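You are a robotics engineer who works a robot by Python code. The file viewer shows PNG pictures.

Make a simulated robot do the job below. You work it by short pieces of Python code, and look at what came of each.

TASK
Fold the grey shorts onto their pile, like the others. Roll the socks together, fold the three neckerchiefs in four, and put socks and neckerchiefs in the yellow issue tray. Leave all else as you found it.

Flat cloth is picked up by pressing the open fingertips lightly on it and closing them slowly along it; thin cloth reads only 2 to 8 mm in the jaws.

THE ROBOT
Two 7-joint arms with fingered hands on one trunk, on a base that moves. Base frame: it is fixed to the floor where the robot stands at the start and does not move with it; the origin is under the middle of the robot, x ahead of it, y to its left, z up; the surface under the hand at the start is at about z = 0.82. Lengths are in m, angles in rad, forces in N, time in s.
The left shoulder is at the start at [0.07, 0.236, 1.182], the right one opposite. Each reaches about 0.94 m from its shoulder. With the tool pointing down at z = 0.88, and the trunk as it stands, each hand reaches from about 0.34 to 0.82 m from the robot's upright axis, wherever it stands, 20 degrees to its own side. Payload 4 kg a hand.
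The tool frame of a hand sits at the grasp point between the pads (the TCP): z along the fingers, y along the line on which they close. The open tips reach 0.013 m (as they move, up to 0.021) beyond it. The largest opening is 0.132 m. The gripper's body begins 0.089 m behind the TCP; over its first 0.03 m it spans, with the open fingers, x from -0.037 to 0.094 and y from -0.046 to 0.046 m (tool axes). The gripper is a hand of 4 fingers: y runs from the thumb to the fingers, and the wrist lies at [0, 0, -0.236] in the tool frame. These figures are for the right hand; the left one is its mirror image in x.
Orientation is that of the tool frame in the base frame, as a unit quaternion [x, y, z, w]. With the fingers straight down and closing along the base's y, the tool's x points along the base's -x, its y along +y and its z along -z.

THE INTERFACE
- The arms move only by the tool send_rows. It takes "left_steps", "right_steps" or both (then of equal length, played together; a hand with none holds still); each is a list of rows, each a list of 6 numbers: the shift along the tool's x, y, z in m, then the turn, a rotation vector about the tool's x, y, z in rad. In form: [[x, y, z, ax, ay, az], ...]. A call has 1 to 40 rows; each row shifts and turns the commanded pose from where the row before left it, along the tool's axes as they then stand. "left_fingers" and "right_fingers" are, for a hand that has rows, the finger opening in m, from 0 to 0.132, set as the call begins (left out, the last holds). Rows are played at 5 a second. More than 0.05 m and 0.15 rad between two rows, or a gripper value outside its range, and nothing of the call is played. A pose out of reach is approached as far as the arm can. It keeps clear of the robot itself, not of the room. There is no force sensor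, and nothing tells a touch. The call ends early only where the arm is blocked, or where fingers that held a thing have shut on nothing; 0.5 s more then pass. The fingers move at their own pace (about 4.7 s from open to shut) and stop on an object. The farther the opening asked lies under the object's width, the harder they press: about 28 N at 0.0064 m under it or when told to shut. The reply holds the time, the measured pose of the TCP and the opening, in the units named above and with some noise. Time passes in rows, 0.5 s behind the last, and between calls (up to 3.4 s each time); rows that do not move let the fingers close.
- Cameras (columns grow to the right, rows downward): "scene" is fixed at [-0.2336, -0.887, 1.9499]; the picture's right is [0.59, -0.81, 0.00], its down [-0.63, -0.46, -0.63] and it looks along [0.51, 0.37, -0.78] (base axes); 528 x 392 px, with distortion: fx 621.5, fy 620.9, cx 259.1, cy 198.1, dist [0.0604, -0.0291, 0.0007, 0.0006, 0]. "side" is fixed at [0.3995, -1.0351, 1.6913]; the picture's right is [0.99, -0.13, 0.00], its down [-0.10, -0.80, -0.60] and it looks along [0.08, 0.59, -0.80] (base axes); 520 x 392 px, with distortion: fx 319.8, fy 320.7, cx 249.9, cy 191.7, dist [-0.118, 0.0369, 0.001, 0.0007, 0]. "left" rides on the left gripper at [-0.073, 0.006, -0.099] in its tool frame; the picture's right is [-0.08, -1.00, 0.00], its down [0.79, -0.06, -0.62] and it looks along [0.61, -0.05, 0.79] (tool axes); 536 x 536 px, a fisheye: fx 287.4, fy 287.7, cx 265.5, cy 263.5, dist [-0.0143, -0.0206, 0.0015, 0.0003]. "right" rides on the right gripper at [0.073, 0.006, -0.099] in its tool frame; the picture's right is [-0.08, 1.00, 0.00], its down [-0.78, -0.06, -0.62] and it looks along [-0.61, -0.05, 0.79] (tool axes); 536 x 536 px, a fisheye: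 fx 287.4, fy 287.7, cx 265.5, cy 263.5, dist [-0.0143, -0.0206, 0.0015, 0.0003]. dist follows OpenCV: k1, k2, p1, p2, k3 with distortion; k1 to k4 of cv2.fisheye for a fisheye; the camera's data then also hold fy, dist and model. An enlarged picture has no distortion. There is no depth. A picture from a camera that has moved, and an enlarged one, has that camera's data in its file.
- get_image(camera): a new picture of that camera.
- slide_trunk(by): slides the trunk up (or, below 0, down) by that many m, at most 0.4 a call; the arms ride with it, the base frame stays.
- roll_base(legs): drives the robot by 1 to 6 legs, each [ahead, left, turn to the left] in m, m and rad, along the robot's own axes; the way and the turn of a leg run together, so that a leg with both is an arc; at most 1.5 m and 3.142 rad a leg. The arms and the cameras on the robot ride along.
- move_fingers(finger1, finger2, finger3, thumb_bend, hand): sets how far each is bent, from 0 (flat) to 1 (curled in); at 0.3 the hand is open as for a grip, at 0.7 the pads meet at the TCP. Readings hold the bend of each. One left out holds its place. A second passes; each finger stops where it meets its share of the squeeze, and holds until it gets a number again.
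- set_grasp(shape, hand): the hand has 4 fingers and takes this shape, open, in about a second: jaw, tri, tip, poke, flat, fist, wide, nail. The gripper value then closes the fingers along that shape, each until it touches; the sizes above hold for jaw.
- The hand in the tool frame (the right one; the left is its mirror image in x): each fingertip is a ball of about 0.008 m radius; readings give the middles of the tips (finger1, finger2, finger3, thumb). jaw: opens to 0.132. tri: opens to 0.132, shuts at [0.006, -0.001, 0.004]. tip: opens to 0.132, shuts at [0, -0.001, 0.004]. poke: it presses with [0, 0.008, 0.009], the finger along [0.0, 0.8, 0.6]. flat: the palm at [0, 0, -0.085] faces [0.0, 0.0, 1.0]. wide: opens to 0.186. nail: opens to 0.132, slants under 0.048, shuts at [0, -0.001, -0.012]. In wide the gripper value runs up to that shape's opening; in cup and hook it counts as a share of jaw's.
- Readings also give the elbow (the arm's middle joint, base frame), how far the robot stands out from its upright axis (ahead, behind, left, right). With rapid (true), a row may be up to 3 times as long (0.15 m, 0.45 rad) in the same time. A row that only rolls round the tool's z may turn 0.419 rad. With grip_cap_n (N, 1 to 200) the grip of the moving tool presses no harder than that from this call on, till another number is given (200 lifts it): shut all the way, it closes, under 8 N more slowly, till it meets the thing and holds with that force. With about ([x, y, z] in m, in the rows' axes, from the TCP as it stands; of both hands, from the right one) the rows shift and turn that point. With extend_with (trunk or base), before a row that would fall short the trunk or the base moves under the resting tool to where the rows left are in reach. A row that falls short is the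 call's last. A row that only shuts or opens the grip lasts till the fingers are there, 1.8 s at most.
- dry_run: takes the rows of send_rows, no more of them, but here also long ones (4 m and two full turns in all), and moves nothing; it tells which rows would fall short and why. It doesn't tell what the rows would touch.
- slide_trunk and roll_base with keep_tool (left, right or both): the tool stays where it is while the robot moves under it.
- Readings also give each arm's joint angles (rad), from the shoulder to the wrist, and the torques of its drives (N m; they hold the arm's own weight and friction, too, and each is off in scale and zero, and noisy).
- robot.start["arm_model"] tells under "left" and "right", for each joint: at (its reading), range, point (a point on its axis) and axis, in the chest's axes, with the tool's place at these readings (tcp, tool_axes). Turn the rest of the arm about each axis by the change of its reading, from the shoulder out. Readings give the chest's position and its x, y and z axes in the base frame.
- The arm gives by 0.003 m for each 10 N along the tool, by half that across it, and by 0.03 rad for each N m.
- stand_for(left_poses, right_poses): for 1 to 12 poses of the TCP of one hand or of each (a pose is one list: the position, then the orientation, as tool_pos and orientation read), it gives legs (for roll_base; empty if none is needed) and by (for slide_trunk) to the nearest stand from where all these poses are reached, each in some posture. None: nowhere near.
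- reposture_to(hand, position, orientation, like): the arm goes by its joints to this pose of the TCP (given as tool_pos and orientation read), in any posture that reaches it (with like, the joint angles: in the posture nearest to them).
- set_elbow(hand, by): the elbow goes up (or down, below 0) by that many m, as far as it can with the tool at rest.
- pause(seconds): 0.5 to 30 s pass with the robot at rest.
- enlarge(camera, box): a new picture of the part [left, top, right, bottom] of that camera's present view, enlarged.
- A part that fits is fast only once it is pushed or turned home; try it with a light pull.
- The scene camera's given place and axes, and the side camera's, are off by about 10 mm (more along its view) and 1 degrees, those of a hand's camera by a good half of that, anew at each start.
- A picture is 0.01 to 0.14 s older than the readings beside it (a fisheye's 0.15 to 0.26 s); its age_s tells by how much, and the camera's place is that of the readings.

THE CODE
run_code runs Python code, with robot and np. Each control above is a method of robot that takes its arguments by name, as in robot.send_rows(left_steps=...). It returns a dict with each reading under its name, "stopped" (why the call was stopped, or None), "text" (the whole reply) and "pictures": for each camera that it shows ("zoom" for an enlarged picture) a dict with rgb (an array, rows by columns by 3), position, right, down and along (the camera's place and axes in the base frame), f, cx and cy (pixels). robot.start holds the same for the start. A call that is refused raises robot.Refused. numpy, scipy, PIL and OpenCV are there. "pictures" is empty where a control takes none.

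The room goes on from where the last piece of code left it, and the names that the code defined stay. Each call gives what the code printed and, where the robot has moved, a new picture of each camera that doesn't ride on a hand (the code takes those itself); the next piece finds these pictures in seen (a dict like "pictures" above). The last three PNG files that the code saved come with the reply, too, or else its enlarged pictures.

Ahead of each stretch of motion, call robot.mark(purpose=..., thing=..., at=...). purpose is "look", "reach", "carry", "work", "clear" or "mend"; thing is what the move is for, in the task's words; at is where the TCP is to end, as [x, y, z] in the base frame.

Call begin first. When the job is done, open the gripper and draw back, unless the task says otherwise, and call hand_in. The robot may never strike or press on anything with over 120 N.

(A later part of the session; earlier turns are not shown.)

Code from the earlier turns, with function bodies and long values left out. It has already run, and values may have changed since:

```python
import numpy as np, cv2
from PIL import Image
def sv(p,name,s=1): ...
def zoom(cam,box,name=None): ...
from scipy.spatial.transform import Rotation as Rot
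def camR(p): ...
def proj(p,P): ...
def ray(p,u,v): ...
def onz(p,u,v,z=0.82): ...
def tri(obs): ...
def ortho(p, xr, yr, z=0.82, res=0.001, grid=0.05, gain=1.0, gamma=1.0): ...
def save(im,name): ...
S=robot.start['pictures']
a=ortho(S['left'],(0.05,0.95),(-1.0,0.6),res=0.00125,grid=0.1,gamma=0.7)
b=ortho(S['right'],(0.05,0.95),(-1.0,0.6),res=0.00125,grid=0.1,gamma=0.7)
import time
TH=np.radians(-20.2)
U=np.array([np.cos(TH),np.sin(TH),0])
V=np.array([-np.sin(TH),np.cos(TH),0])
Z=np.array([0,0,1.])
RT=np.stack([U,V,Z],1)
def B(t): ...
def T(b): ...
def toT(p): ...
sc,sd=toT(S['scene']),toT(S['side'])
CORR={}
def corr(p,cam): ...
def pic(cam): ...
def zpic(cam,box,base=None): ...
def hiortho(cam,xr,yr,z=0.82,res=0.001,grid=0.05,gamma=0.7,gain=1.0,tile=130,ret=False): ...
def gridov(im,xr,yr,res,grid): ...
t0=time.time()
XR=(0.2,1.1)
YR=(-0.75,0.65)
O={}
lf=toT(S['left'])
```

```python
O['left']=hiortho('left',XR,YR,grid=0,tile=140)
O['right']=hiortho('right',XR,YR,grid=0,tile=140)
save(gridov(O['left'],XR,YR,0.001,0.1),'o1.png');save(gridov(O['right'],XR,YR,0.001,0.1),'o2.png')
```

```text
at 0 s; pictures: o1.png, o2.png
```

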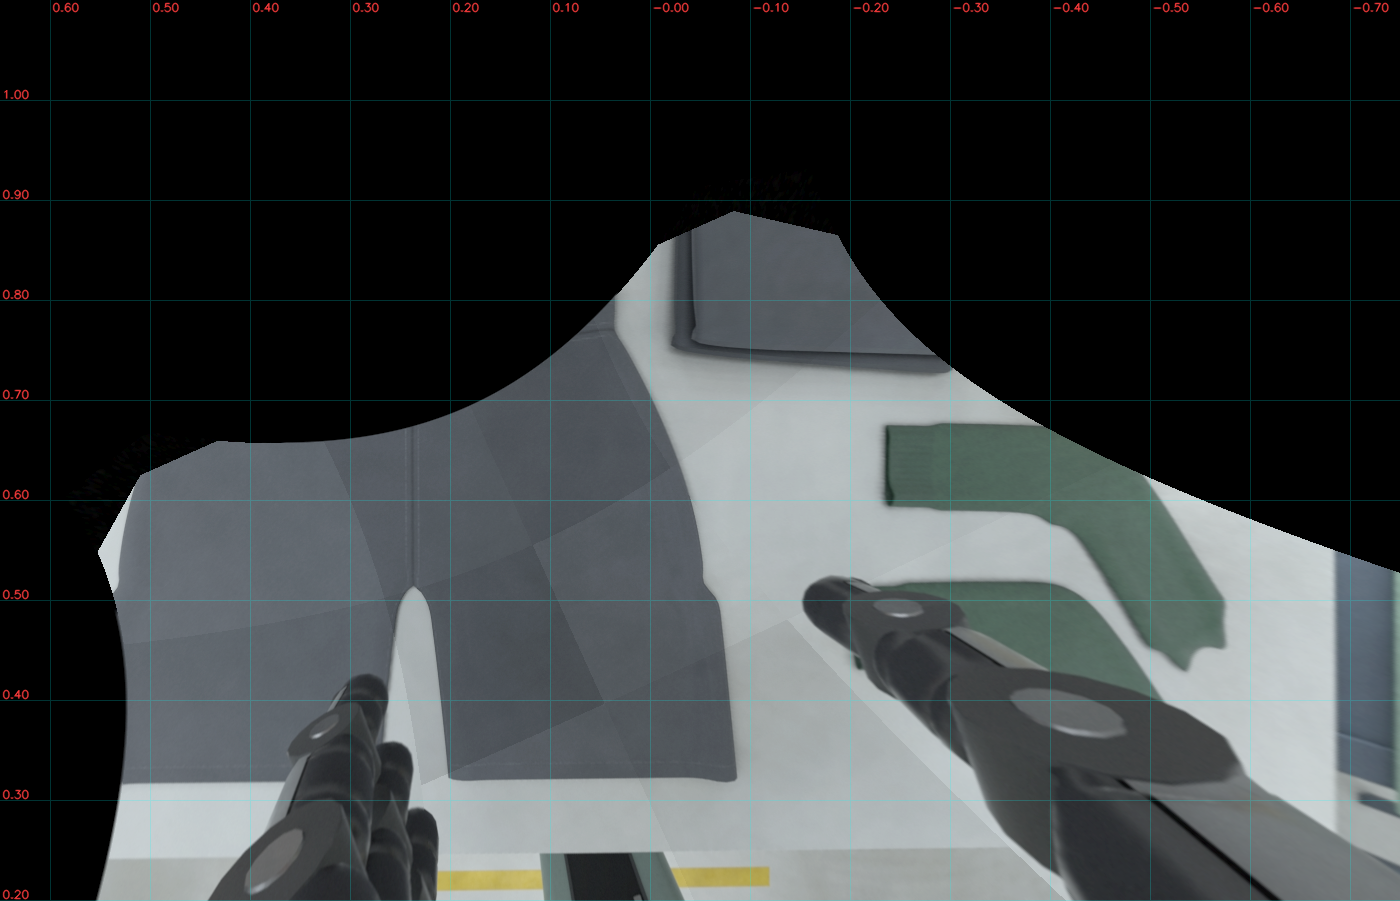

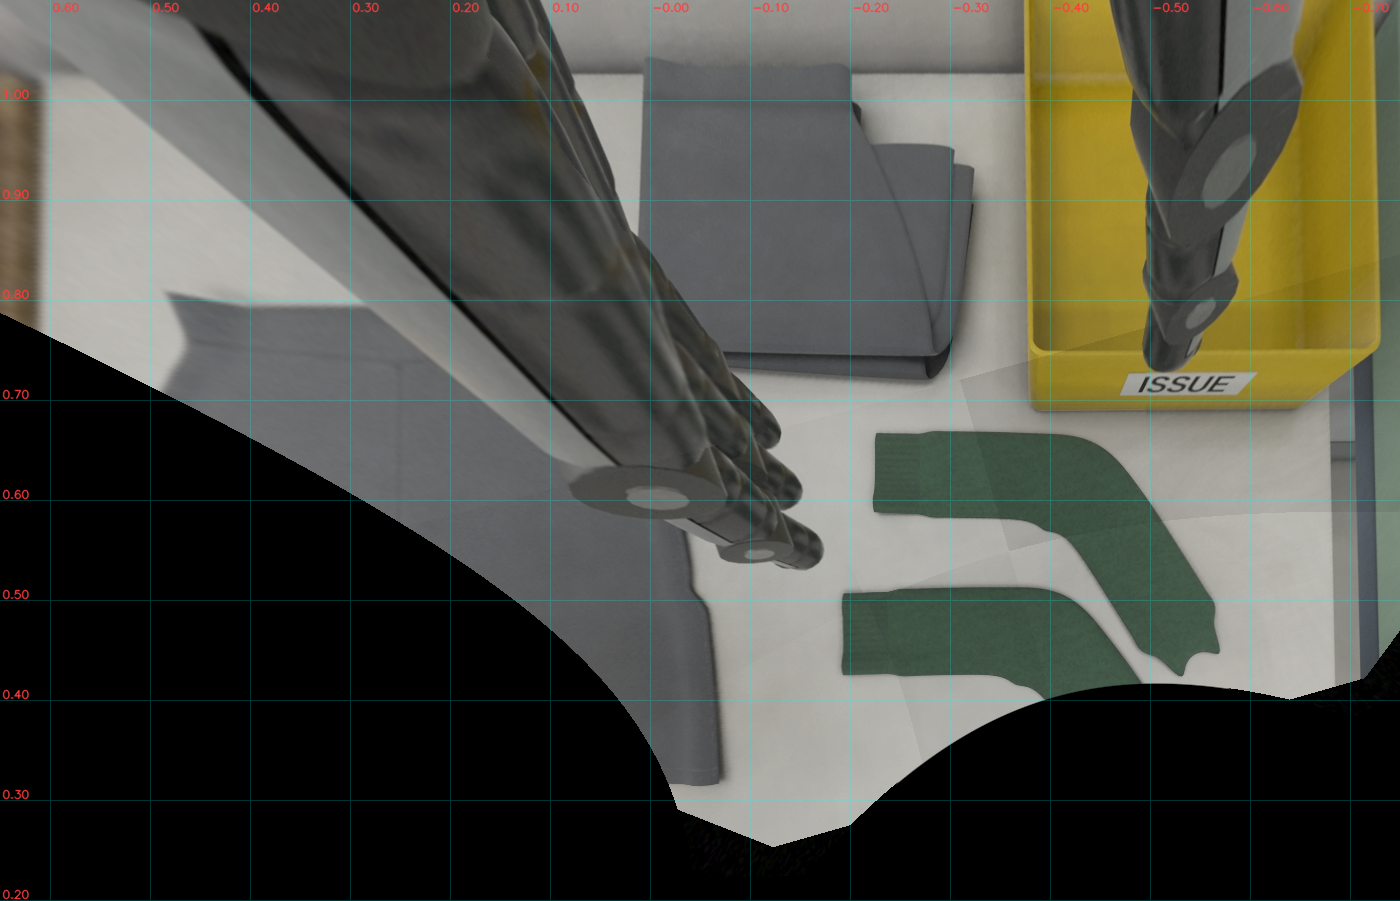

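```python
ST=dict(robot.start)
def pose(h,st=None):
    st=st or ST
    return T(st[h+'_tool_pos']), RT.T@Rot.from_quat(st[h+'_orientation']).as_matrix()
def tips(h,st=None):
    st=st or ST; p,Rm=pose(h,st); return p+np.array(st[h+'_fingertips'])@Rm.T
def tipview(cam,P,half=14,sc=1,r=0.008):
    raw=robot.get_image(camera=cam)['pictures'][cam]; p=corr(raw,cam); c=proj(p,P.mean(0))
    H,W=p['rgb'].shape[:2]
    q=zpic(cam,[max(0,c[0]-half*W/H),max(0,c[1]-half),min(W,c[0]+half*W/H),min(H,c[1]+half)],raw)
    im=q['rgb'].copy(); im=(np.clip((im/255.)**0.6,0,1)*255).astype(np.uint8)
    for X in P:
        w=proj(q,X); rr=q['f']*r/((X-q['position'])@q['along'])
        cv2.circle(im,(int(round(w[0])),int(round(w[1]))),int(rr),(255,0,0),1,cv2.LINE_AA)
    return im,q
ims=[];QS={}
for cam in['side','scene']:
    row=[]
    for h in['left','right']:
        im,q=tipview(cam,tips(h),half=36 if cam=='side' else 50); QS[cam,h]=q; row.append(cv2.resize(im,None,fx=1.3,fy=1.3)[:509,:676]); print(cam,h,im.shape,proj(q,tips(h)).round(1).tolist())
    ims.append(np.hstack(row))
save(np.vstack(ims),'a.png')
row=[]
for h in['left','right']:
    p=pic(h); im=cv2.resize((np.clip((p['rgb']/255.)**0.6,0,1)*255).astype(np.uint8),None,fx=3,fy=3,interpolation=cv2.INTER_CUBIC)
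    for X in tips(h):
        w=(proj(p,X)+0.5)*3-0.5; cv2.circle(im,(int(w[0]),int(w[1])),int(3*287*0.008/np.linalg.norm(X-p['position'])),(255,0,0),1,cv2.LINE_AA)
    row.append(im[450:1000,100:1500])
save(np.vstack(row),'b.png')
```

```text
side left (392, 520, 3) [[287.4, 171.6], [254.7, 173.5], [222.5, 174.7], [285.4, 305.7]]
side right (392, 520, 3) [[213.0, 145.6], [257.4, 144.8], [301.1, 138.6], [284.6, 388.1]]
scene left (393, 528, 3) [[244.8, 153.2], [217.8, 172.6], [190.4, 191.5], [415.0, 273.0]]
scene right (393, 528, 3) [[176.4, 192.6], [205.7, 166.5], [230.2, 137.0], [461.9, 309.2]]
at 0 s; pictures: a.png, b.png
```

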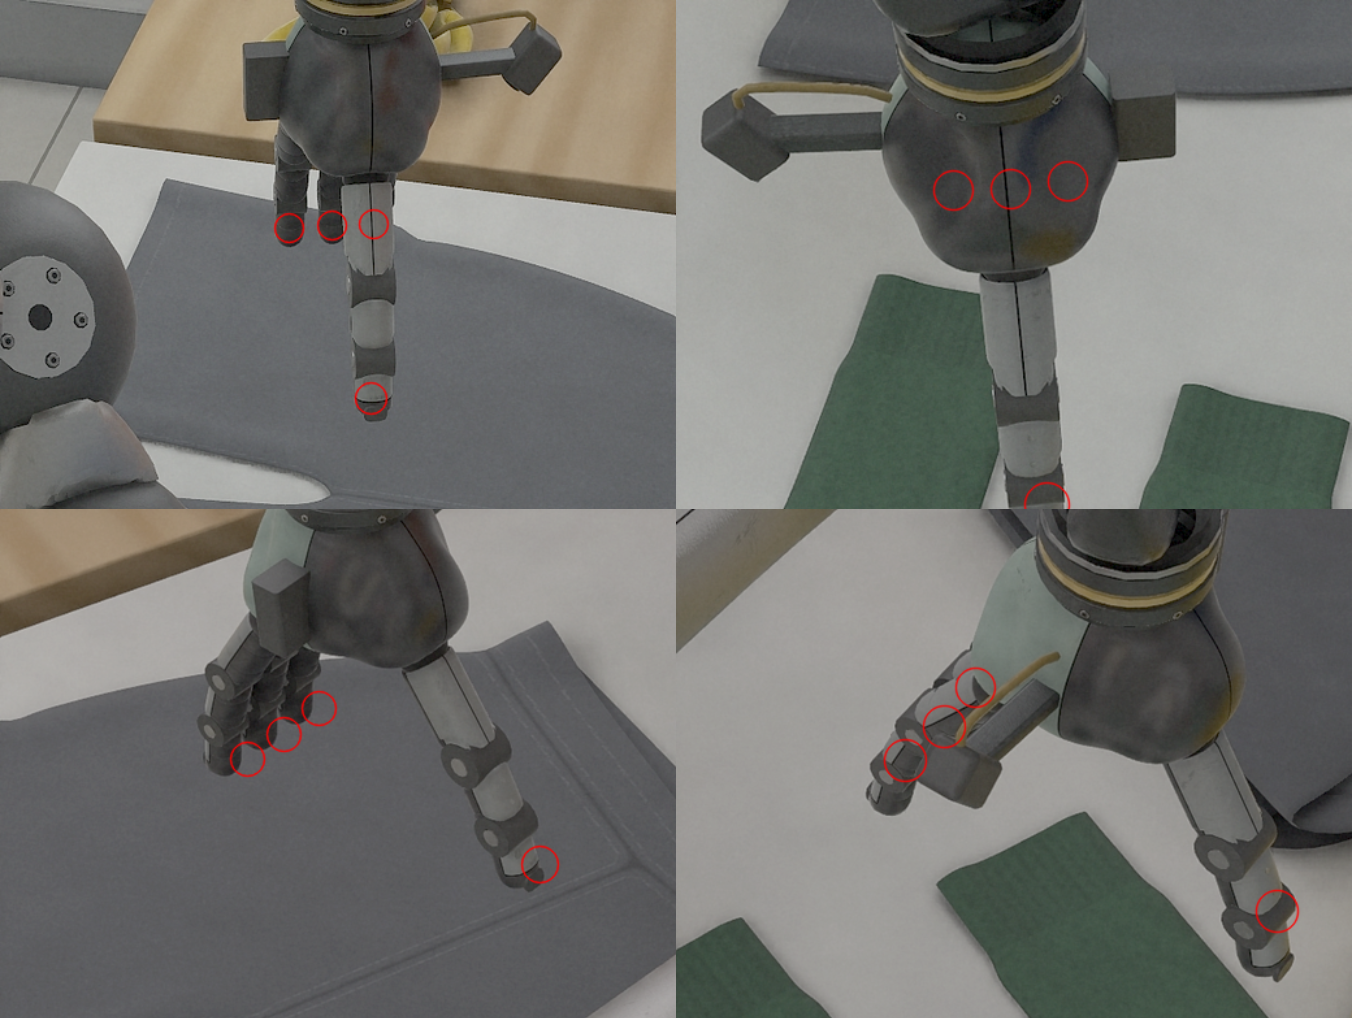

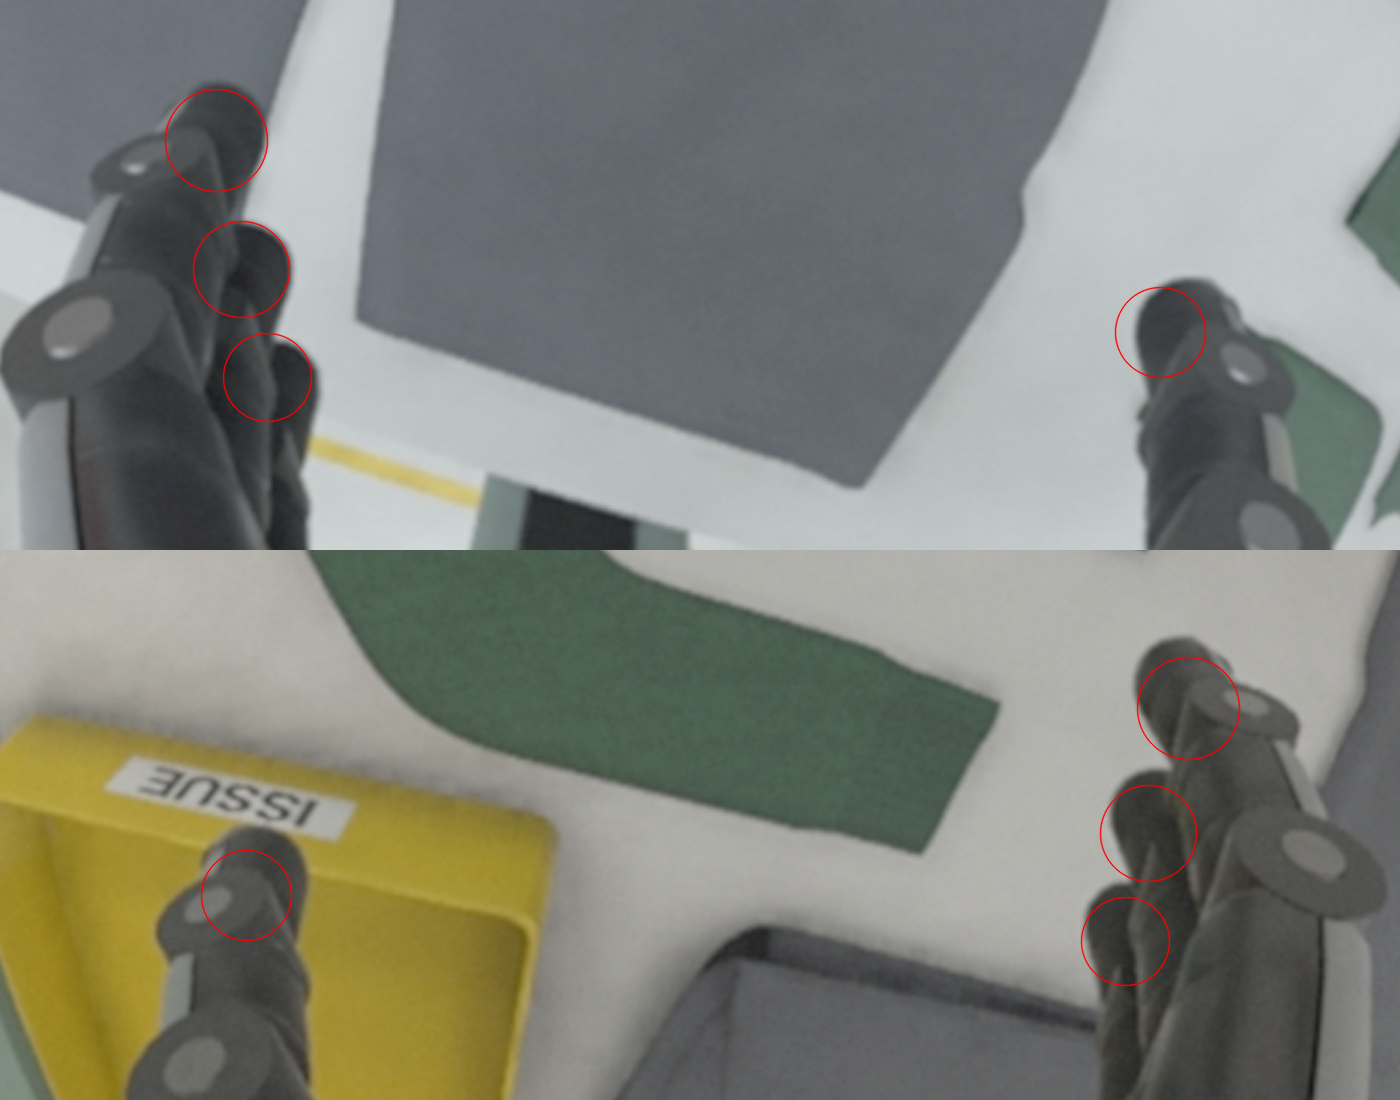

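```python
from scipy.optimize import least_squares
CAM0={c:toT(S[c]) for c in S}
def opt(c,r): return np.array([1.1-r*0.001,0.65-c*0.001,0.82])
F={'side':dict(Acf=(887,428),Acn=(882,508),A1=(1192,675),A2=(1231,652),Bcn=(851,671),cr=(417,588),hlo=(98,780),hro=(731,778),wl=(207,298),ju=(415,358)),
'scene':dict(Acf=(886,445),Acn=(882,523),A1=(1193,693),A2=(1232,669),Bcf=(850,605),Bcn=(849,686),cr=(406,601),hlo=(72,790),hri=(438,791),hro=(729,791),wl=(199,302),ju=(408,369)),
'left':dict(Acf=(887,425),Acn=(887,505),A1=(1187,671),A2=(1226,647),cr=(414,587),hri=(448,779),hro=(737,780)),
'right':dict(Acf=(876,433),Acn=(873,511),A1=(1182,676),A2=(1220,652),Bcf=(843,594),Bcn=(842,674),hro=(720,784),wl=(165,291),ju=(400,365))}
def nrm(v): return v/np.linalg.norm(v)
OBS=[(c,k,nrm(opt(*uv)-CAM0[c]['position'])) for c in F for k,uv in F[c].items()]
keys=sorted({k for _,k,_ in OBS})
nom={'right':np.array([[.023,.074,.005],[0,.074,.005],[-.023,.074,.005],[0,-.076,.004]])}; nom['left']=nom['right']*[-1,1,1]
TP={h:pose(h)[0]+nom[h]@pose(h)[1].T for h in nom}
TOBS=[]
for i,(x,y) in {2:(289,231),1:(333,228),3:(374,402)}.items(): TOBS.append(('side',ray(QS['side','left'],x/1.3,y/1.3),TP['left'][i],'left'))
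for i,(x,y) in {2:(223,758),1:(260,733),0:(297,708),3:(519,871)}.items(): TOBS.append(('scene',ray(QS['scene','left'],x/1.3,(y-509)/1.3),TP['left'][i],'left'))
for i,(x,y) in {0:(890,797),3:(1264,960)}.items(): TOBS.append(('scene',ray(QS['scene','right'],(x-676)/1.3,(y-509)/1.3),TP['right'][i],'right'))
TOBS.append(('side',nrm(opt(978,554)-CAM0['side']['position']),TP['right'][3],'right'))
for i,(x,y) in enumerate([(218,131),(243,268),(274,383),(1186,326)]): TOBS.append(('left',ray(CAM0['left'],(x+100.5)/3-.5,(y+450.5)/3-.5),TP['left'][i],None))
for i,(x,y) in enumerate([(1184,686),(1156,815),(1127,926),(258,871)]): TOBS.append(('right',ray(CAM0['right'],(x+100.5)/3-.5,(y-550+450.5)/3-.5),TP['right'][i],None))
cams=['side','scene','left','right']
def resid(x,show=False):
    C={c:(x[6*i:6*i+3],x[6*i+3:6*i+6]) for i,c in enumerate(cams)}
    off={'left':x[24:27],'right':x[27:30]}; zt=x[30]; P={k:x[31+3*i:34+3*i] for i,k in enumerate(keys)}
    r=[]
    for c in cams:
        s=(0.008,0.012) if c in cams[:2] else (0.004,0.008)
        r+=list(C[c][0]/s[0])+list(C[c][1]/s[1])
    r+=list(x[24:30]/0.002)+[(zt-0.823)/0.005]
    for k in keys: r.append((P[k][2]-zt)/0.002)
    for c,k,w in OBS:
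        o=CAM0[c]['position']+C[c][0]+(off[c] if c in off else 0); ww=Rot.from_rotvec(C[c][1]).apply(w)
        e=np.cross(P[k]-o,ww); r+=list(e/0.0015)
        if show: print(c,k,round(np.linalg.norm(e)*1000,1),end='; ')
    for c,w,X,h in TOBS:
        o=CAM0[c]['position']+C[c][0]; ww=Rot.from_rotvec(C[c][1]).apply(w)
        e=np.cross(X+(off[h] if h else 0)-o,ww); r+=list(e/0.0012)
        if show: print(c,'tip',round(np.linalg.norm(e)*1000,1),end='; ')
    return np.array(r)
x0=np.zeros(31+3*len(keys)); x0[30]=0.823
for i,k in enumerate(keys): x0[31+3*i:34+3*i]=np.mean([opt(*F[c][k]) for c in F if k in F[c]],0)
sol=least_squares(resid,x0); x=sol.x; resid(x,True); print()
print(x[:24].reshape(4,6),x[24:31])
for i,k in enumerate(keys): print(k,x[31+3*i:34+3*i])
for i,c in enumerate(cams):
    dp,dw=x[6*i:6*i+3],x[6*i+3:6*i+6]
    if c in('left','right'): C=camR(CAM0[c]); dp,dw=C@dp,C@dw
    CORR[c]=(dp,dw)
```

```text
side Acf 0.7; side Acn 0.7; side A1 0.2; side A2 0.6; side Bcn 0.5; side cr 0.6; side hlo 1.1; side hro 1.1; side wl 1.3; side ju 0.7; scene Acf 0.9; scene Acn 0.3; scene A1 0.3; scene A2 0.4; scene Bcf 0.7; scene Bcn 0.3; scene cr 1.0; scene hlo 1.1; scene hri 0.2; scene hro 1.9; scene wl 1.1; scene ju 0.8; left Acf 0.6; left Acn 0.5; left A1 0.6; left A2 0.5; left cr 0.5; left hri 0.2; left hro 1.5; right Acf 0.8; right Acn 0.6; right A1 0.2; right A2 0.2; right Bcf 0.7; right Bcn 0.6; right hro 0.4; right wl 2.3; right ju 2.2; side tip 0.4; side tip 0.3; side tip 0.9; scene tip 0.9; scene tip 0.4; scene tip 0.4; scene tip 0.2; scene tip 0.4; scene tip 0.9; side tip 1.4; left tip 0.5; left tip 0.2; left tip 0.4; left tip 0.5; right tip 0.2; right tip 0.3; right tip 0.6; right tip 0.7; 
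[[-0.0012  0.0054 -0.0013  0.0015 -0.0002  0.0011]
 [ 0.0102  0.0192 -0.0027 -0.0118 -0.0105  0.0055]
 [-0.0034  0.0028 -0.0033 -0.0078  0.0007  0.0009]
 [ 0.001   0.0003  0.0038 -0.009  -0.0031 -0.0049]] [-0.0007  0.0014  0.0012  0.0001 -0.003  -0.0011  0.8241]
A1 [ 0.4251 -0.5372  0.8232]
A2 [ 0.4489 -0.5759  0.8235]
Acf [ 0.67   -0.2323  0.8231]
Acn [ 0.591  -0.2298  0.8248]
Bcf [ 0.5089 -0.1995  0.8241]
Bcn [ 0.4291 -0.1984  0.8239]
cr [0.51   0.2362 0.8233]
hlo [0.3191 0.5547 0.8241]
hri [0.3217 0.2024 0.8236]
hro [ 0.3229 -0.0811  0.8254]
ju [0.7392 0.2387 0.8222]
wl [0.8004 0.4395 0.8274]
at 0 s; pictures: none, as the robot has not moved
```

```python
from scipy.spatial.transform import Slerp
def Rz(a): return Rot.from_rotvec([0,0,np.radians(a)]).as_matrix()
def Ru(a): return Rot.from_rotvec([np.radians(a),0,0]).as_matrix()
def Rv(a): return Rot.from_rotvec([0,np.radians(a),0]).as_matrix()
DOWN=np.diag([-1.,1,-1])
def ori(yaw=0,fwd=0,left=0):
    # yaw: tool y from +v ; fwd: fingers tilt toward +u ; left: fingers tilt toward +v
    return Ru(left)@Rv(-fwd)@Rz(yaw)@DOWN
def rows_from(p0,R0,poses):
    out=[];p,Rm=np.array(p0,float),R0
    for q,Rq in poses:
        out.append(list(Rm.T@(np.asarray(q)-p))+list(Rot.from_matrix(Rm.T@Rq).as_rotvec())); p,Rm=np.asarray(q,float),Rq
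    return [[float(a) for a in r] for r in out]
def stand_now():
    x,y,h=ST['robot x, y, heading']; t=T([x,y,0]); return np.array([t[0],t[1],np.degrees(h-TH)])
def virt(P,stand,dz=0):
    # pose as it would look from the present stand
    s0=stand_now(); M=Rz(s0[2]-stand[2])
    return (M@(np.asarray(P[0])-[stand[0],stand[1],dz])+[s0[0],s0[1],0], M@P[1])
def dry(Lp=None,Rp=None,stand=None,dz=0,full=False):
    kw={}
    for h,Ps in(('left',Lp),('right',Rp)):
        if Ps:
            if stand is not None: Ps=[virt(P,stand,dz) for P in Ps]
            kw[h+'_steps']=rows_from(*pose(h),Ps)
    r=robot.dry_run(**kw)
    return r if full else r['text']
print(stand_now())
r=dry([((0.36,0.54,0.95),ori()),((0.34,0.54,0.833),ori())],[((0.70,0.40,0.93),ori()),((0.765,0.42,0.833),ori())],stand=(0.05,0.25,28),full=True)
print(r)
```

```text
[ 0.0005  0.0019 20.3719]
{'stopped': None, 'text': 'right hand would fall short: row 1, 2 (row 1: joint 1, 2 at its end (1 is at the shoulder); short by 0.092 m and 0.105 rad; another posture of the arm reaches the last pose; with extend_with the robot looks for a place from which the rows are in reach)\nleft fingertips at the last pose, as now bent (base frame): [[0.447, 0.178, 0.828], [0.427, 0.189, 0.828], [0.406, 0.2, 0.828], [0.357, 0.056, 0.829]]\nright fingertips at the last pose, as now bent (base frame): [[0.726, -0.105, 0.829], [0.746, -0.115, 0.829], [0.766, -0.126, 0.829], [0.677, -0.247, 0.83]]', 'right hand would fall short': 'row 1, 2 (row 1: joint 1, 2 at its end (1 is at the shoulder); short by 0.092 m and 0.105 rad; another posture of the arm reaches the last pose; with extend_with the robot looks for a place from which the rows are in reach)', 'left fingertips at the last pose, as now bent (base frame)': [[0.447, 0.178, 0.828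], [0.427, 0.189, 0.828], [0.406, 0.2, 0.828], [0.357, 0.056, 0.829]], 'right fingertips at the last pose, as now bent (base frame)': [[0.726, -0.105, 0.829], [0.746, -0.115, 0.829], [0.766, -0.126, 0.829], [0.677, -0.247, 0.83]], 'pictures': {}}
at 0 s; pictures: scene, side
```

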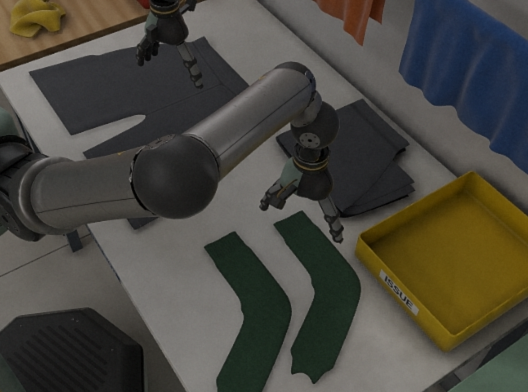

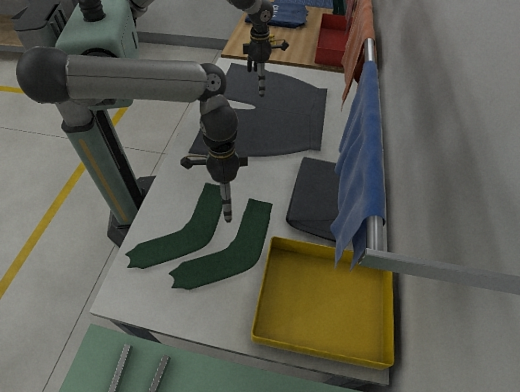

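```python
AM=robot.start['arm_model']
def rodr(a,t):
    K=np.array([[0,-a[2],a[1]],[a[2],0,-a[0]],[-a[1],a[0],0]]); return np.eye(3)+np.sin(t)*K+(1-np.cos(t))*K@K
KM={}
for h in AM:
    m=AM[h]; ax=np.array(m['axis']); ax/=np.linalg.norm(ax,axis=1)[:,None]
    KM[h]=dict(q0=np.array(m['at']),lim=np.array(m['range']),pt=np.array(m['point']),ax=ax,tcp=np.array(m['tcp']),R=Rot.from_matrix(np.array(m['tool_axes']).T).as_matrix())
def fk(h,q):
    m=KM[h]; Rm=np.eye(3); t=np.zeros(3); P=[];A=[]
    for i in range(7):
        P.append(Rm@m['pt'][i]+t); A.append(Rm@m['ax'][i])
        Ri=rodr(m['ax'][i],q[i]-m['q0'][i]); t=t+Rm@(m['pt'][i]-Ri@m['pt'][i]); Rm=Rm@Ri
    return Rm@m['tcp']+t,Rm@m['R'],np.array(P),np.array(A)
for h in KM:
    p,Rm,P,A=fk(h,np.zeros(7)); print(h,p,'\n',Rm,'\n',np.hstack([P,A]))
CH0=1.1814-0.005
def tochest(P,stand,dz=0):
    M=Rz(-stand[2]); return M@(np.asarray(P[0],float)-[stand[0],stand[1],CH0+dz])-[0.004,-0.004,0], M@P[1]
def fromchest(X,stand,dz=0): return (np.asarray(X)+[0.004,-0.004,0])@Rz(stand[2]).T+[stand[0],stand[1],CH0+dz]
def ik(h,p,Rm,q,it=60,center=0.0):
    q=np.array(q,float); lim=KM[h]['lim']; mid=lim.mean(1); half=(lim[:,1]-lim[:,0])/2
    for k in range(it):
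        x,Rx,P,A=fk(h,q); e=np.r_[p-x,0.3*Rot.from_matrix(Rm@Rx.T).as_rotvec()]
        if np.linalg.norm(e)<2e-4 and (center==0 or k>it//2): break
        J=np.vstack([np.cross(A,x-P).T,0.3*A.T]); act=np.ones(7,bool)
        for _ in range(3):
            Ja=J*act; Ji=Ja.T@np.linalg.inv(Ja@Ja.T+1e-4*np.eye(6)); dq=Ji@e
            if center and k<it-8: dq+=(np.eye(7)-Ji@Ja)@(-center*((q-mid)/half)**3*act)
            dq*=min(1,0.3/(np.abs(dq).max()+1e-9))
            bad=((q<=lim[:,0]+1e-6)&(dq<0))|((q>=lim[:,1]-1e-6)&(dq>0))
            if not bad.any(): break
            act&=~bad
        q=np.clip(q+dq,lim[:,0],lim[:,1])
    x,Rx,P,A=fk(h,q); return q,np.linalg.norm(np.r_[p-x,0.3*Rot.from_matrix(Rm@Rx.T).as_rotvec()]),P
rng=np.random.default_rng(0)
def sols(h,P,stand,dz=0,n=25):
    p,Rm=tochest(P,stand,dz); out=[]; lim=KM[h]['lim']
    for i in range(n):
        q,e,J=ik(h,p,Rm,rng.uniform(lim[:,0],lim[:,1]),center=0.3)
        if e<1e-3 and all(np.abs(q-o[0]).max()>0.3 for o in out): out.append((q,min((q-lim[:,0]).min(),(lim[:,1]-q).min()),fromchest(J[3],stand,dz)))
    return sorted(out,key=lambda o:-o[1])
st=(0.05,0.25,28)
for h,P in(('right',((0.765,0.42,0.833),ori())),('right',((0.765,0.42,0.833),ori(180))),('left',((0.34,0.54,0.833),ori())),('left',((0.34,0.54,0.833),ori(180)))):
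    print(h)
    for o in sols(h,P,st): print('  ',o[0].round(2),round(o[1],2),o[2].round(2))
```

```text
left [ 0.0693  0.2362 -0.9424] 
 [[ 0.0001  1.      0.0029]
 [ 1.     -0.0001 -0.0022]
 [-0.0022  0.0029 -1.    ]] 
 [[ 0.0664  0.1649  0.0001  0.     -1.      0.0022]
 [ 0.0664  0.2382 -0.      1.      0.      0.003 ]
 [ 0.0667  0.2379 -0.1042 -0.0031  0.0022  1.    ]
 [ 0.0989  0.2374 -0.3473  0.     -1.      0.0022]
 [ 0.0683  0.2368 -0.6276  1.     -0.      0.003 ]
 [ 0.0686  0.2366 -0.7061 -0.     -1.      0.0022]
 [ 0.0688  0.2365 -0.7611 -0.003   0.0022  1.    ]]
right [ 0.0694 -0.2349 -0.9414] 
 [[ 0.0002  1.      0.0033]
 [ 1.     -0.0002 -0.0023]
 [-0.0023  0.0033 -1.    ]] 
 [[ 0.0664 -0.1596  0.0008  0.     -1.      0.0022]
 [ 0.0664 -0.2328  0.001  -1.      0.     -0.0031]
 [ 0.0667 -0.233  -0.1033  0.0031 -0.0022 -1.    ]
 [ 0.0989 -0.2335 -0.3463 -0.0001 -1.      0.0023]
 [ 0.0684 -0.2342 -0.6266 -1.      0.0001 -0.0032]
 [ 0.0686 -0.2344 -0.7051 -0.0001 -1.      0.0023]
 [ 0.0688 -0.2344 -0.7601  0.0033 -0.0023 -1.    ]]
right
   [ 1.67  0.04 -2.34  0.58 -1.18  0.69  1.13] 0.23 [0.53 0.25 1.19]
   [ 0.9  -0.06 -0.07  0.98  0.05 -1.89 -1.04] 0.12 [0.47 0.23 0.99]
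   [ 1.3   0.05 -0.09  0.25 -1.35 -1.46  0.25] 0.11 [0.53 0.22 1.12]
   [ 1.59 -0.13  2.25  0.34  1.34  0.64 -2.93] 0.07 [0.52 0.25 1.17]
   [ 1.77 -0.21  2.57  0.76  0.94  0.79  2.91] 0.0 [0.5  0.28 1.22]
right
   [ 1.65 -0.18  2.31  0.52  1.24  0.66  0.07] 0.22 [0.51 0.27 1.18]
   [ 1.72  0.05 -2.44  0.68 -1.07  0.74 -1.89] 0.13 [0.53 0.24 1.21]
   [ 0.9  -0.06 -0.09  0.98  0.12 -1.89  2.04] 0.12 [0.47 0.23 0.99]
   [ 0.95 -0.04 -0.26  0.89  0.64 -1.9   1.63] 0.11 [0.48 0.23 1.  ]
left
   [ 1.83  0.53 -1.98  2.22 -1.22  0.01 -1.99] 0.25 [0.2  0.77 1.24]
left
   [ 1.81  0.54 -1.96  2.21 -1.24  0.01  1.15] 0.23 [0.2  0.77 1.24]
at 0 s; pictures: none, as the robot has not moved
```

```python
a=hiortho('scene',(-0.3,0.6),(-0.6,1.2),z=0.0,res=0.0016,grid=0.1,gamma=0.5,tile=200)
b=hiortho('side',(-0.6,0.6),(-0.6,1.2),z=0.0,res=0.0016,grid=0.1,gamma=0.6,tile=200)
save(np.vstack([a,b]),'a.png')
z=zoom('left',[150,280,400,480]); sv(z,'b.png',1.8)
z=zoom('side',[0,0,220,270]); sv(z,'c.png',2)
```

```text
at 0 s; pictures: a.png, b.png, c.png
```

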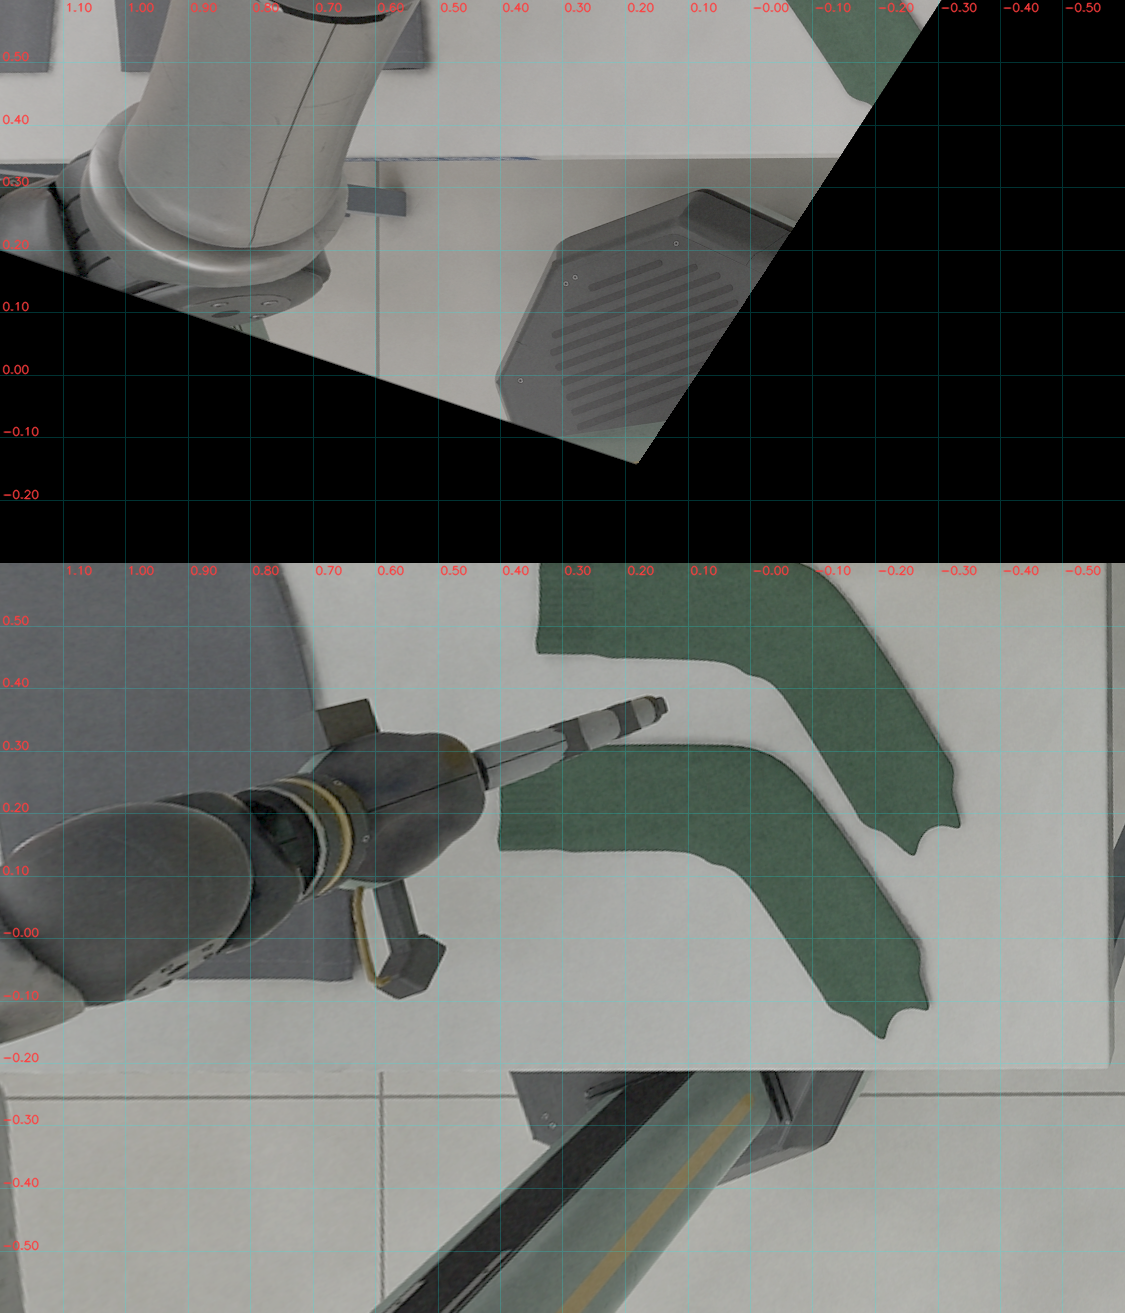

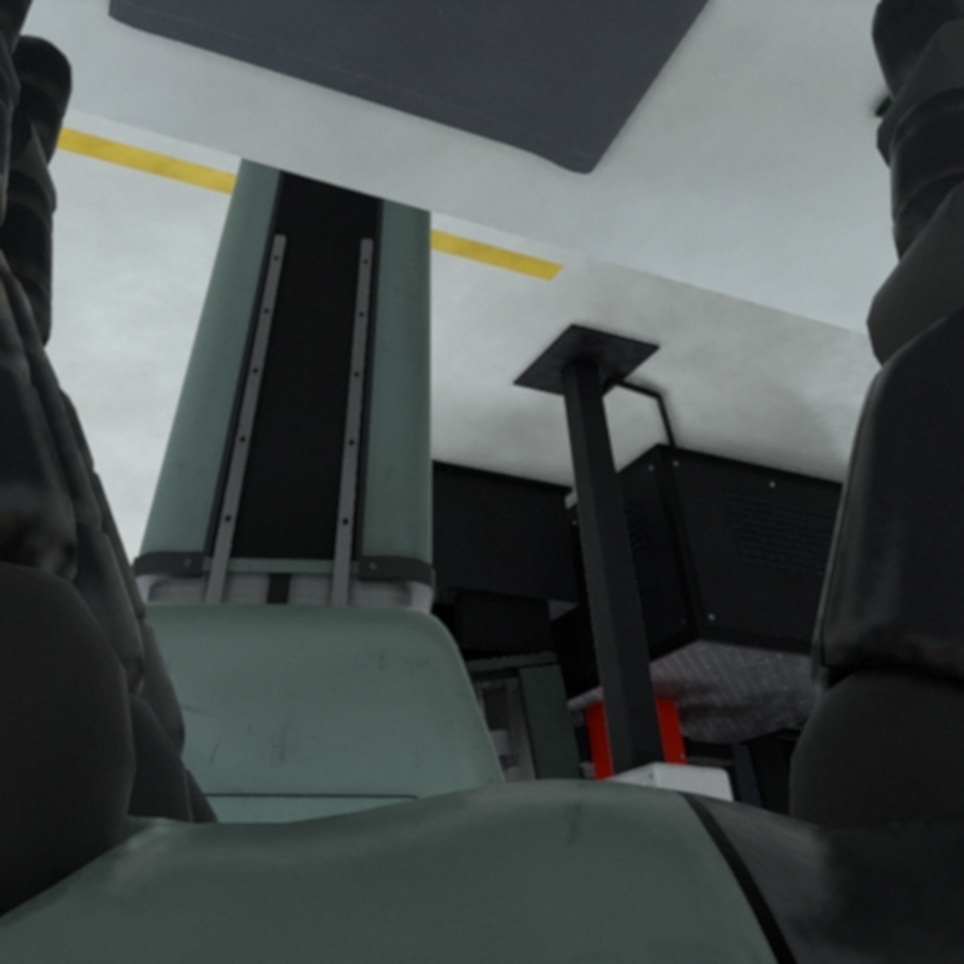

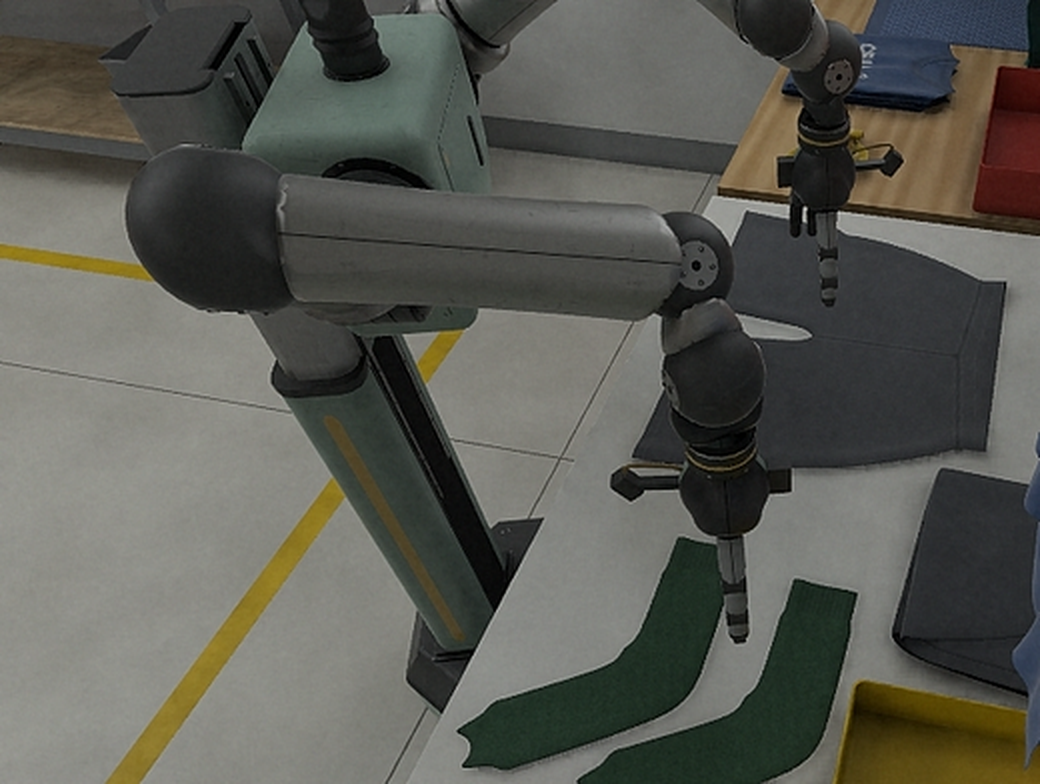

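```python
NS,FS=(0.355,0.532,0.833),(0.772,0.417,0.833)
NE,FE=(0.355,-0.058,0.84),(0.772,0.057,0.84)
for dz in(0,0.1):
  for s1,s2 in (((0.05,0.20,30),(0.05,-0.17,30)),((0.05,0.17,38),(0.05,-0.2,38))):
    print('dz',dz,s1,s2)
    for nm,h,P,st in(('FS','right',(FS,ori()),s1),('FE','right',(FE,ori(0,15,20)),s2),('NS','left',(NS,ori()),s1),('NE','left',(NE,ori()),s2)):
        o=sols(h,P,st,dz,n=14)
        print('  ',nm,tochest(P,st,dz)[0].round(2),[(a[0].round(2).tolist(),round(a[1],2),a[2].round(2).tolist()) for a in o[:2]])
```

```text
dz 0 (0.05, 0.2, 30) (0.05, -0.17, 30)
   FS [ 0.73 -0.17 -0.34] [([1.1, -0.05, 0.11, 0.61, -0.74, -1.75, -0.32], np.float64(0.26), [0.5, 0.2, 1.05]), ([1.02, -0.08, 0.05, 0.75, -0.37, -1.79, -0.64], np.float64(0.21), [0.49, 0.21, 1.02])]
   FE [ 0.73 -0.16 -0.34] [([1.42, 0.5, -1.47, 1.17, -1.12, -0.23, 1.15], np.float64(0.34), [0.57, -0.3, 1.13]), ([0.67, -0.14, 0.05, 1.35, 0.14, -1.62, -1.12], np.float64(0.26), [0.41, -0.18, 0.93])]
   NS [ 0.43  0.14 -0.34] [([1.82, 0.56, -1.99, 2.1, -1.22, 0.05, -2.16], np.float64(0.24), [0.18, 0.73, 1.24])]
   NE [ 0.32 -0.05 -0.34] [([1.88, -0.05, -1.9, 2.08, -1.12, 0.11, -1.56], np.float64(0.34), [0.3, 0.2, 1.27])]
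dz 0 (0.05, 0.17, 38) (0.05, -0.2, 38)
   FS [ 0.72 -0.25 -0.34] [([1.27, 0.13, 0.02, 0.29, -1.24, -1.54, 0.2], np.float64(0.23), [0.55, 0.2, 1.11]), ([0.94, 0.02, -0.05, 0.92, 0.19, -1.86, -1.08], np.float64(0.14), [0.49, 0.21, 1.0])]
   FE [ 0.72 -0.24 -0.34] [([0.65, -0.06, 0.06, 1.41, 0.41, -1.65, -1.29], np.float64(0.34), [0.43, -0.18, 0.92]), ([0.67, -0.08, 0.29, 1.38, -0.61, -1.65, -0.5], np.float64(0.33), [0.43, -0.18, 0.92])]
   NS [ 0.46  0.1  -0.34] []
   NE [ 0.32 -0.07 -0.34] [([1.89, -0.1, -1.91, 2.01, -1.11, 0.14, -1.72], np.float64(0.3), [0.26, 0.18, 1.27])]
dz 0.1 (0.05, 0.2, 30) (0.05, -0.17, 30)
   FS [ 0.73 -0.17 -0.44] [([1.01, -0.11, -0.05, 0.49, 0.25, -1.51, -1.18], np.float64(0.29), [0.48, 0.22, 1.12])]
   FE [ 0.73 -0.16 -0.44] [([0.99, 0.38, -0.86, 0.99, -1.08, -0.64, 0.66], np.float64(0.38), [0.53, -0.29, 1.11]), ([0.59, -0.15, 0.1, 1.2, 0.03, -1.39, -1.07], np.float64(0.25), [0.4, -0.19, 1.01])]
   NS [ 0.43  0.14 -0.44] [([1.57, 0.54, -2.01, 1.96, -1.16, -0.16, -2.28], np.float64(0.31), [0.19, 0.73, 1.26])]
   NE [ 0.32 -0.05 -0.44] [([1.58, -0.06, -2.0, 1.94, -1.16, -0.14, -1.69], np.float64(0.3), [0.32, 0.2, 1.27])]
dz 0.1 (0.05, 0.17, 38) (0.05, -0.2, 38)
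   FS [ 0.72 -0.25 -0.44] [([1.01, 0.09, 0.01, 0.5, -0.71, -1.5, -0.28], np.float64(0.46), [0.52, 0.19, 1.12]), ([0.91, 0.04, 0.05, 0.68, -0.31, -1.6, -0.66], np.float64(0.41), [0.49, 0.2, 1.09])]
   FE [ 0.72 -0.24 -0.44] [([0.58, 0.04, 0.15, 1.22, -0.62, -1.36, -0.39], np.float64(0.44), [0.43, -0.23, 1.0]), ([0.68, 0.25, -0.11, 1.11, -1.05, -1.14, 0.21], np.float64(0.42), [0.49, -0.26, 1.04])]
   NS [ 0.46  0.1  -0.44] [([1.59, 0.4, -2.03, 1.81, -1.13, -0.08, -2.42], np.float64(0.34), [0.16, 0.69, 1.27])]
   NE [ 0.32 -0.07 -0.44] [([1.58, -0.11, -1.99, 1.86, -1.16, -0.1, -1.85], np.float64(0.29), [0.27, 0.19, 1.27])]
at 0 s; pictures: none, as the robot has not moved
```

```python
S1=(0.05,0.19,34); S0=stand_now()
qr=np.array(ST['right_joint angles'])
for dz in (0.1,):
  for tgt in ((0.66,0.33,0.95),(0.62,0.27,0.98)):
    o=sols('right',(tgt,ori()),S1,dz,n=20)
    for a in o[:4]:
        print(tgt,a[0].round(2),round(a[1],2))
        tr=[]
        for s in np.linspace(0,1,9):
            x,Rx,P,A=fk('right',qr+(a[0]-qr)*s); tr.append(np.r_[fromchest(x,S0,dz),fromchest(P[5],S0,dz),fromchest(P[3],S0,dz)])
        print(np.array(tr).round(2))
```

```text
(0.66, 0.33, 0.95) [ 1.76  0.59 -1.94  1.51 -1.32  0.18  1.5 ] 0.15
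[[ 0.56 -0.36  1.12  0.56 -0.36  1.36  0.28 -0.44  1.48]
 [ 0.55 -0.38  1.07  0.55 -0.42  1.31  0.26 -0.49  1.42]
 [ 0.54 -0.36  1.01  0.55 -0.44  1.23  0.27 -0.52  1.35]
 [ 0.55 -0.31  0.95  0.56 -0.41  1.17  0.29 -0.51  1.28]
 [ 0.55 -0.22  0.91  0.59 -0.34  1.12  0.34 -0.49  1.24]
 [ 0.56 -0.14  0.9   0.61 -0.25  1.1   0.39 -0.44  1.22]
 [ 0.57 -0.07  0.9   0.62 -0.16  1.11  0.44 -0.38  1.23]
 [ 0.59 -0.03  0.91  0.63 -0.07  1.14  0.48 -0.31  1.27]
 [ 0.63 -0.01  0.95  0.63 -0.01  1.19  0.49 -0.25  1.33]]
(0.62, 0.27, 0.98) [ 1.86  0.78 -1.93  1.83 -1.37  0.16  1.62] 0.1
[[ 0.56 -0.36  1.12  0.56 -0.36  1.36  0.28 -0.44  1.48]
 [ 0.54 -0.38  1.08  0.54 -0.41  1.31  0.26 -0.49  1.43]
 [ 0.53 -0.36  1.02  0.54 -0.43  1.25  0.26 -0.52  1.36]
 [ 0.53 -0.31  0.98  0.54 -0.4   1.19  0.28 -0.52  1.3 ]
 [ 0.53 -0.23  0.95  0.56 -0.34  1.16  0.32 -0.5   1.26]
 [ 0.53 -0.16  0.94  0.58 -0.26  1.15  0.37 -0.47  1.24]
 [ 0.53 -0.1   0.94  0.58 -0.18  1.16  0.41 -0.42  1.25]
 [ 0.55 -0.06  0.95  0.58 -0.11  1.18  0.45 -0.37  1.29]
 [ 0.57 -0.05  0.98  0.57 -0.05  1.22  0.47 -0.31  1.34]]
(0.62, 0.27, 0.98) [-0.92  2.56  0.64  1.89 -0.91  0.35  1.77] 0.01
[[ 0.56 -0.36  1.12  0.56 -0.36  1.36  0.28 -0.44  1.48]
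 [ 0.58 -0.34  1.12  0.57 -0.33  1.36  0.3  -0.42  1.49]
 [ 0.59 -0.31  1.11  0.58 -0.29  1.35  0.32 -0.4   1.5 ]
 [ 0.6  -0.28  1.1   0.59 -0.25  1.33  0.34 -0.38  1.5 ]
 [ 0.61 -0.24  1.08  0.6  -0.21  1.32  0.37 -0.36  1.49]
 [ 0.61 -0.2   1.06  0.6  -0.17  1.3   0.39 -0.34  1.49]
 [ 0.61 -0.15  1.04  0.6  -0.13  1.27  0.41 -0.32  1.48]
 [ 0.6  -0.1   1.01  0.59 -0.09  1.24  0.43 -0.29  1.46]
 [ 0.57 -0.05  0.98  0.57 -0.05  1.22  0.45 -0.27  1.44]]
at 0 s; pictures: none, as the robot has not moved
```

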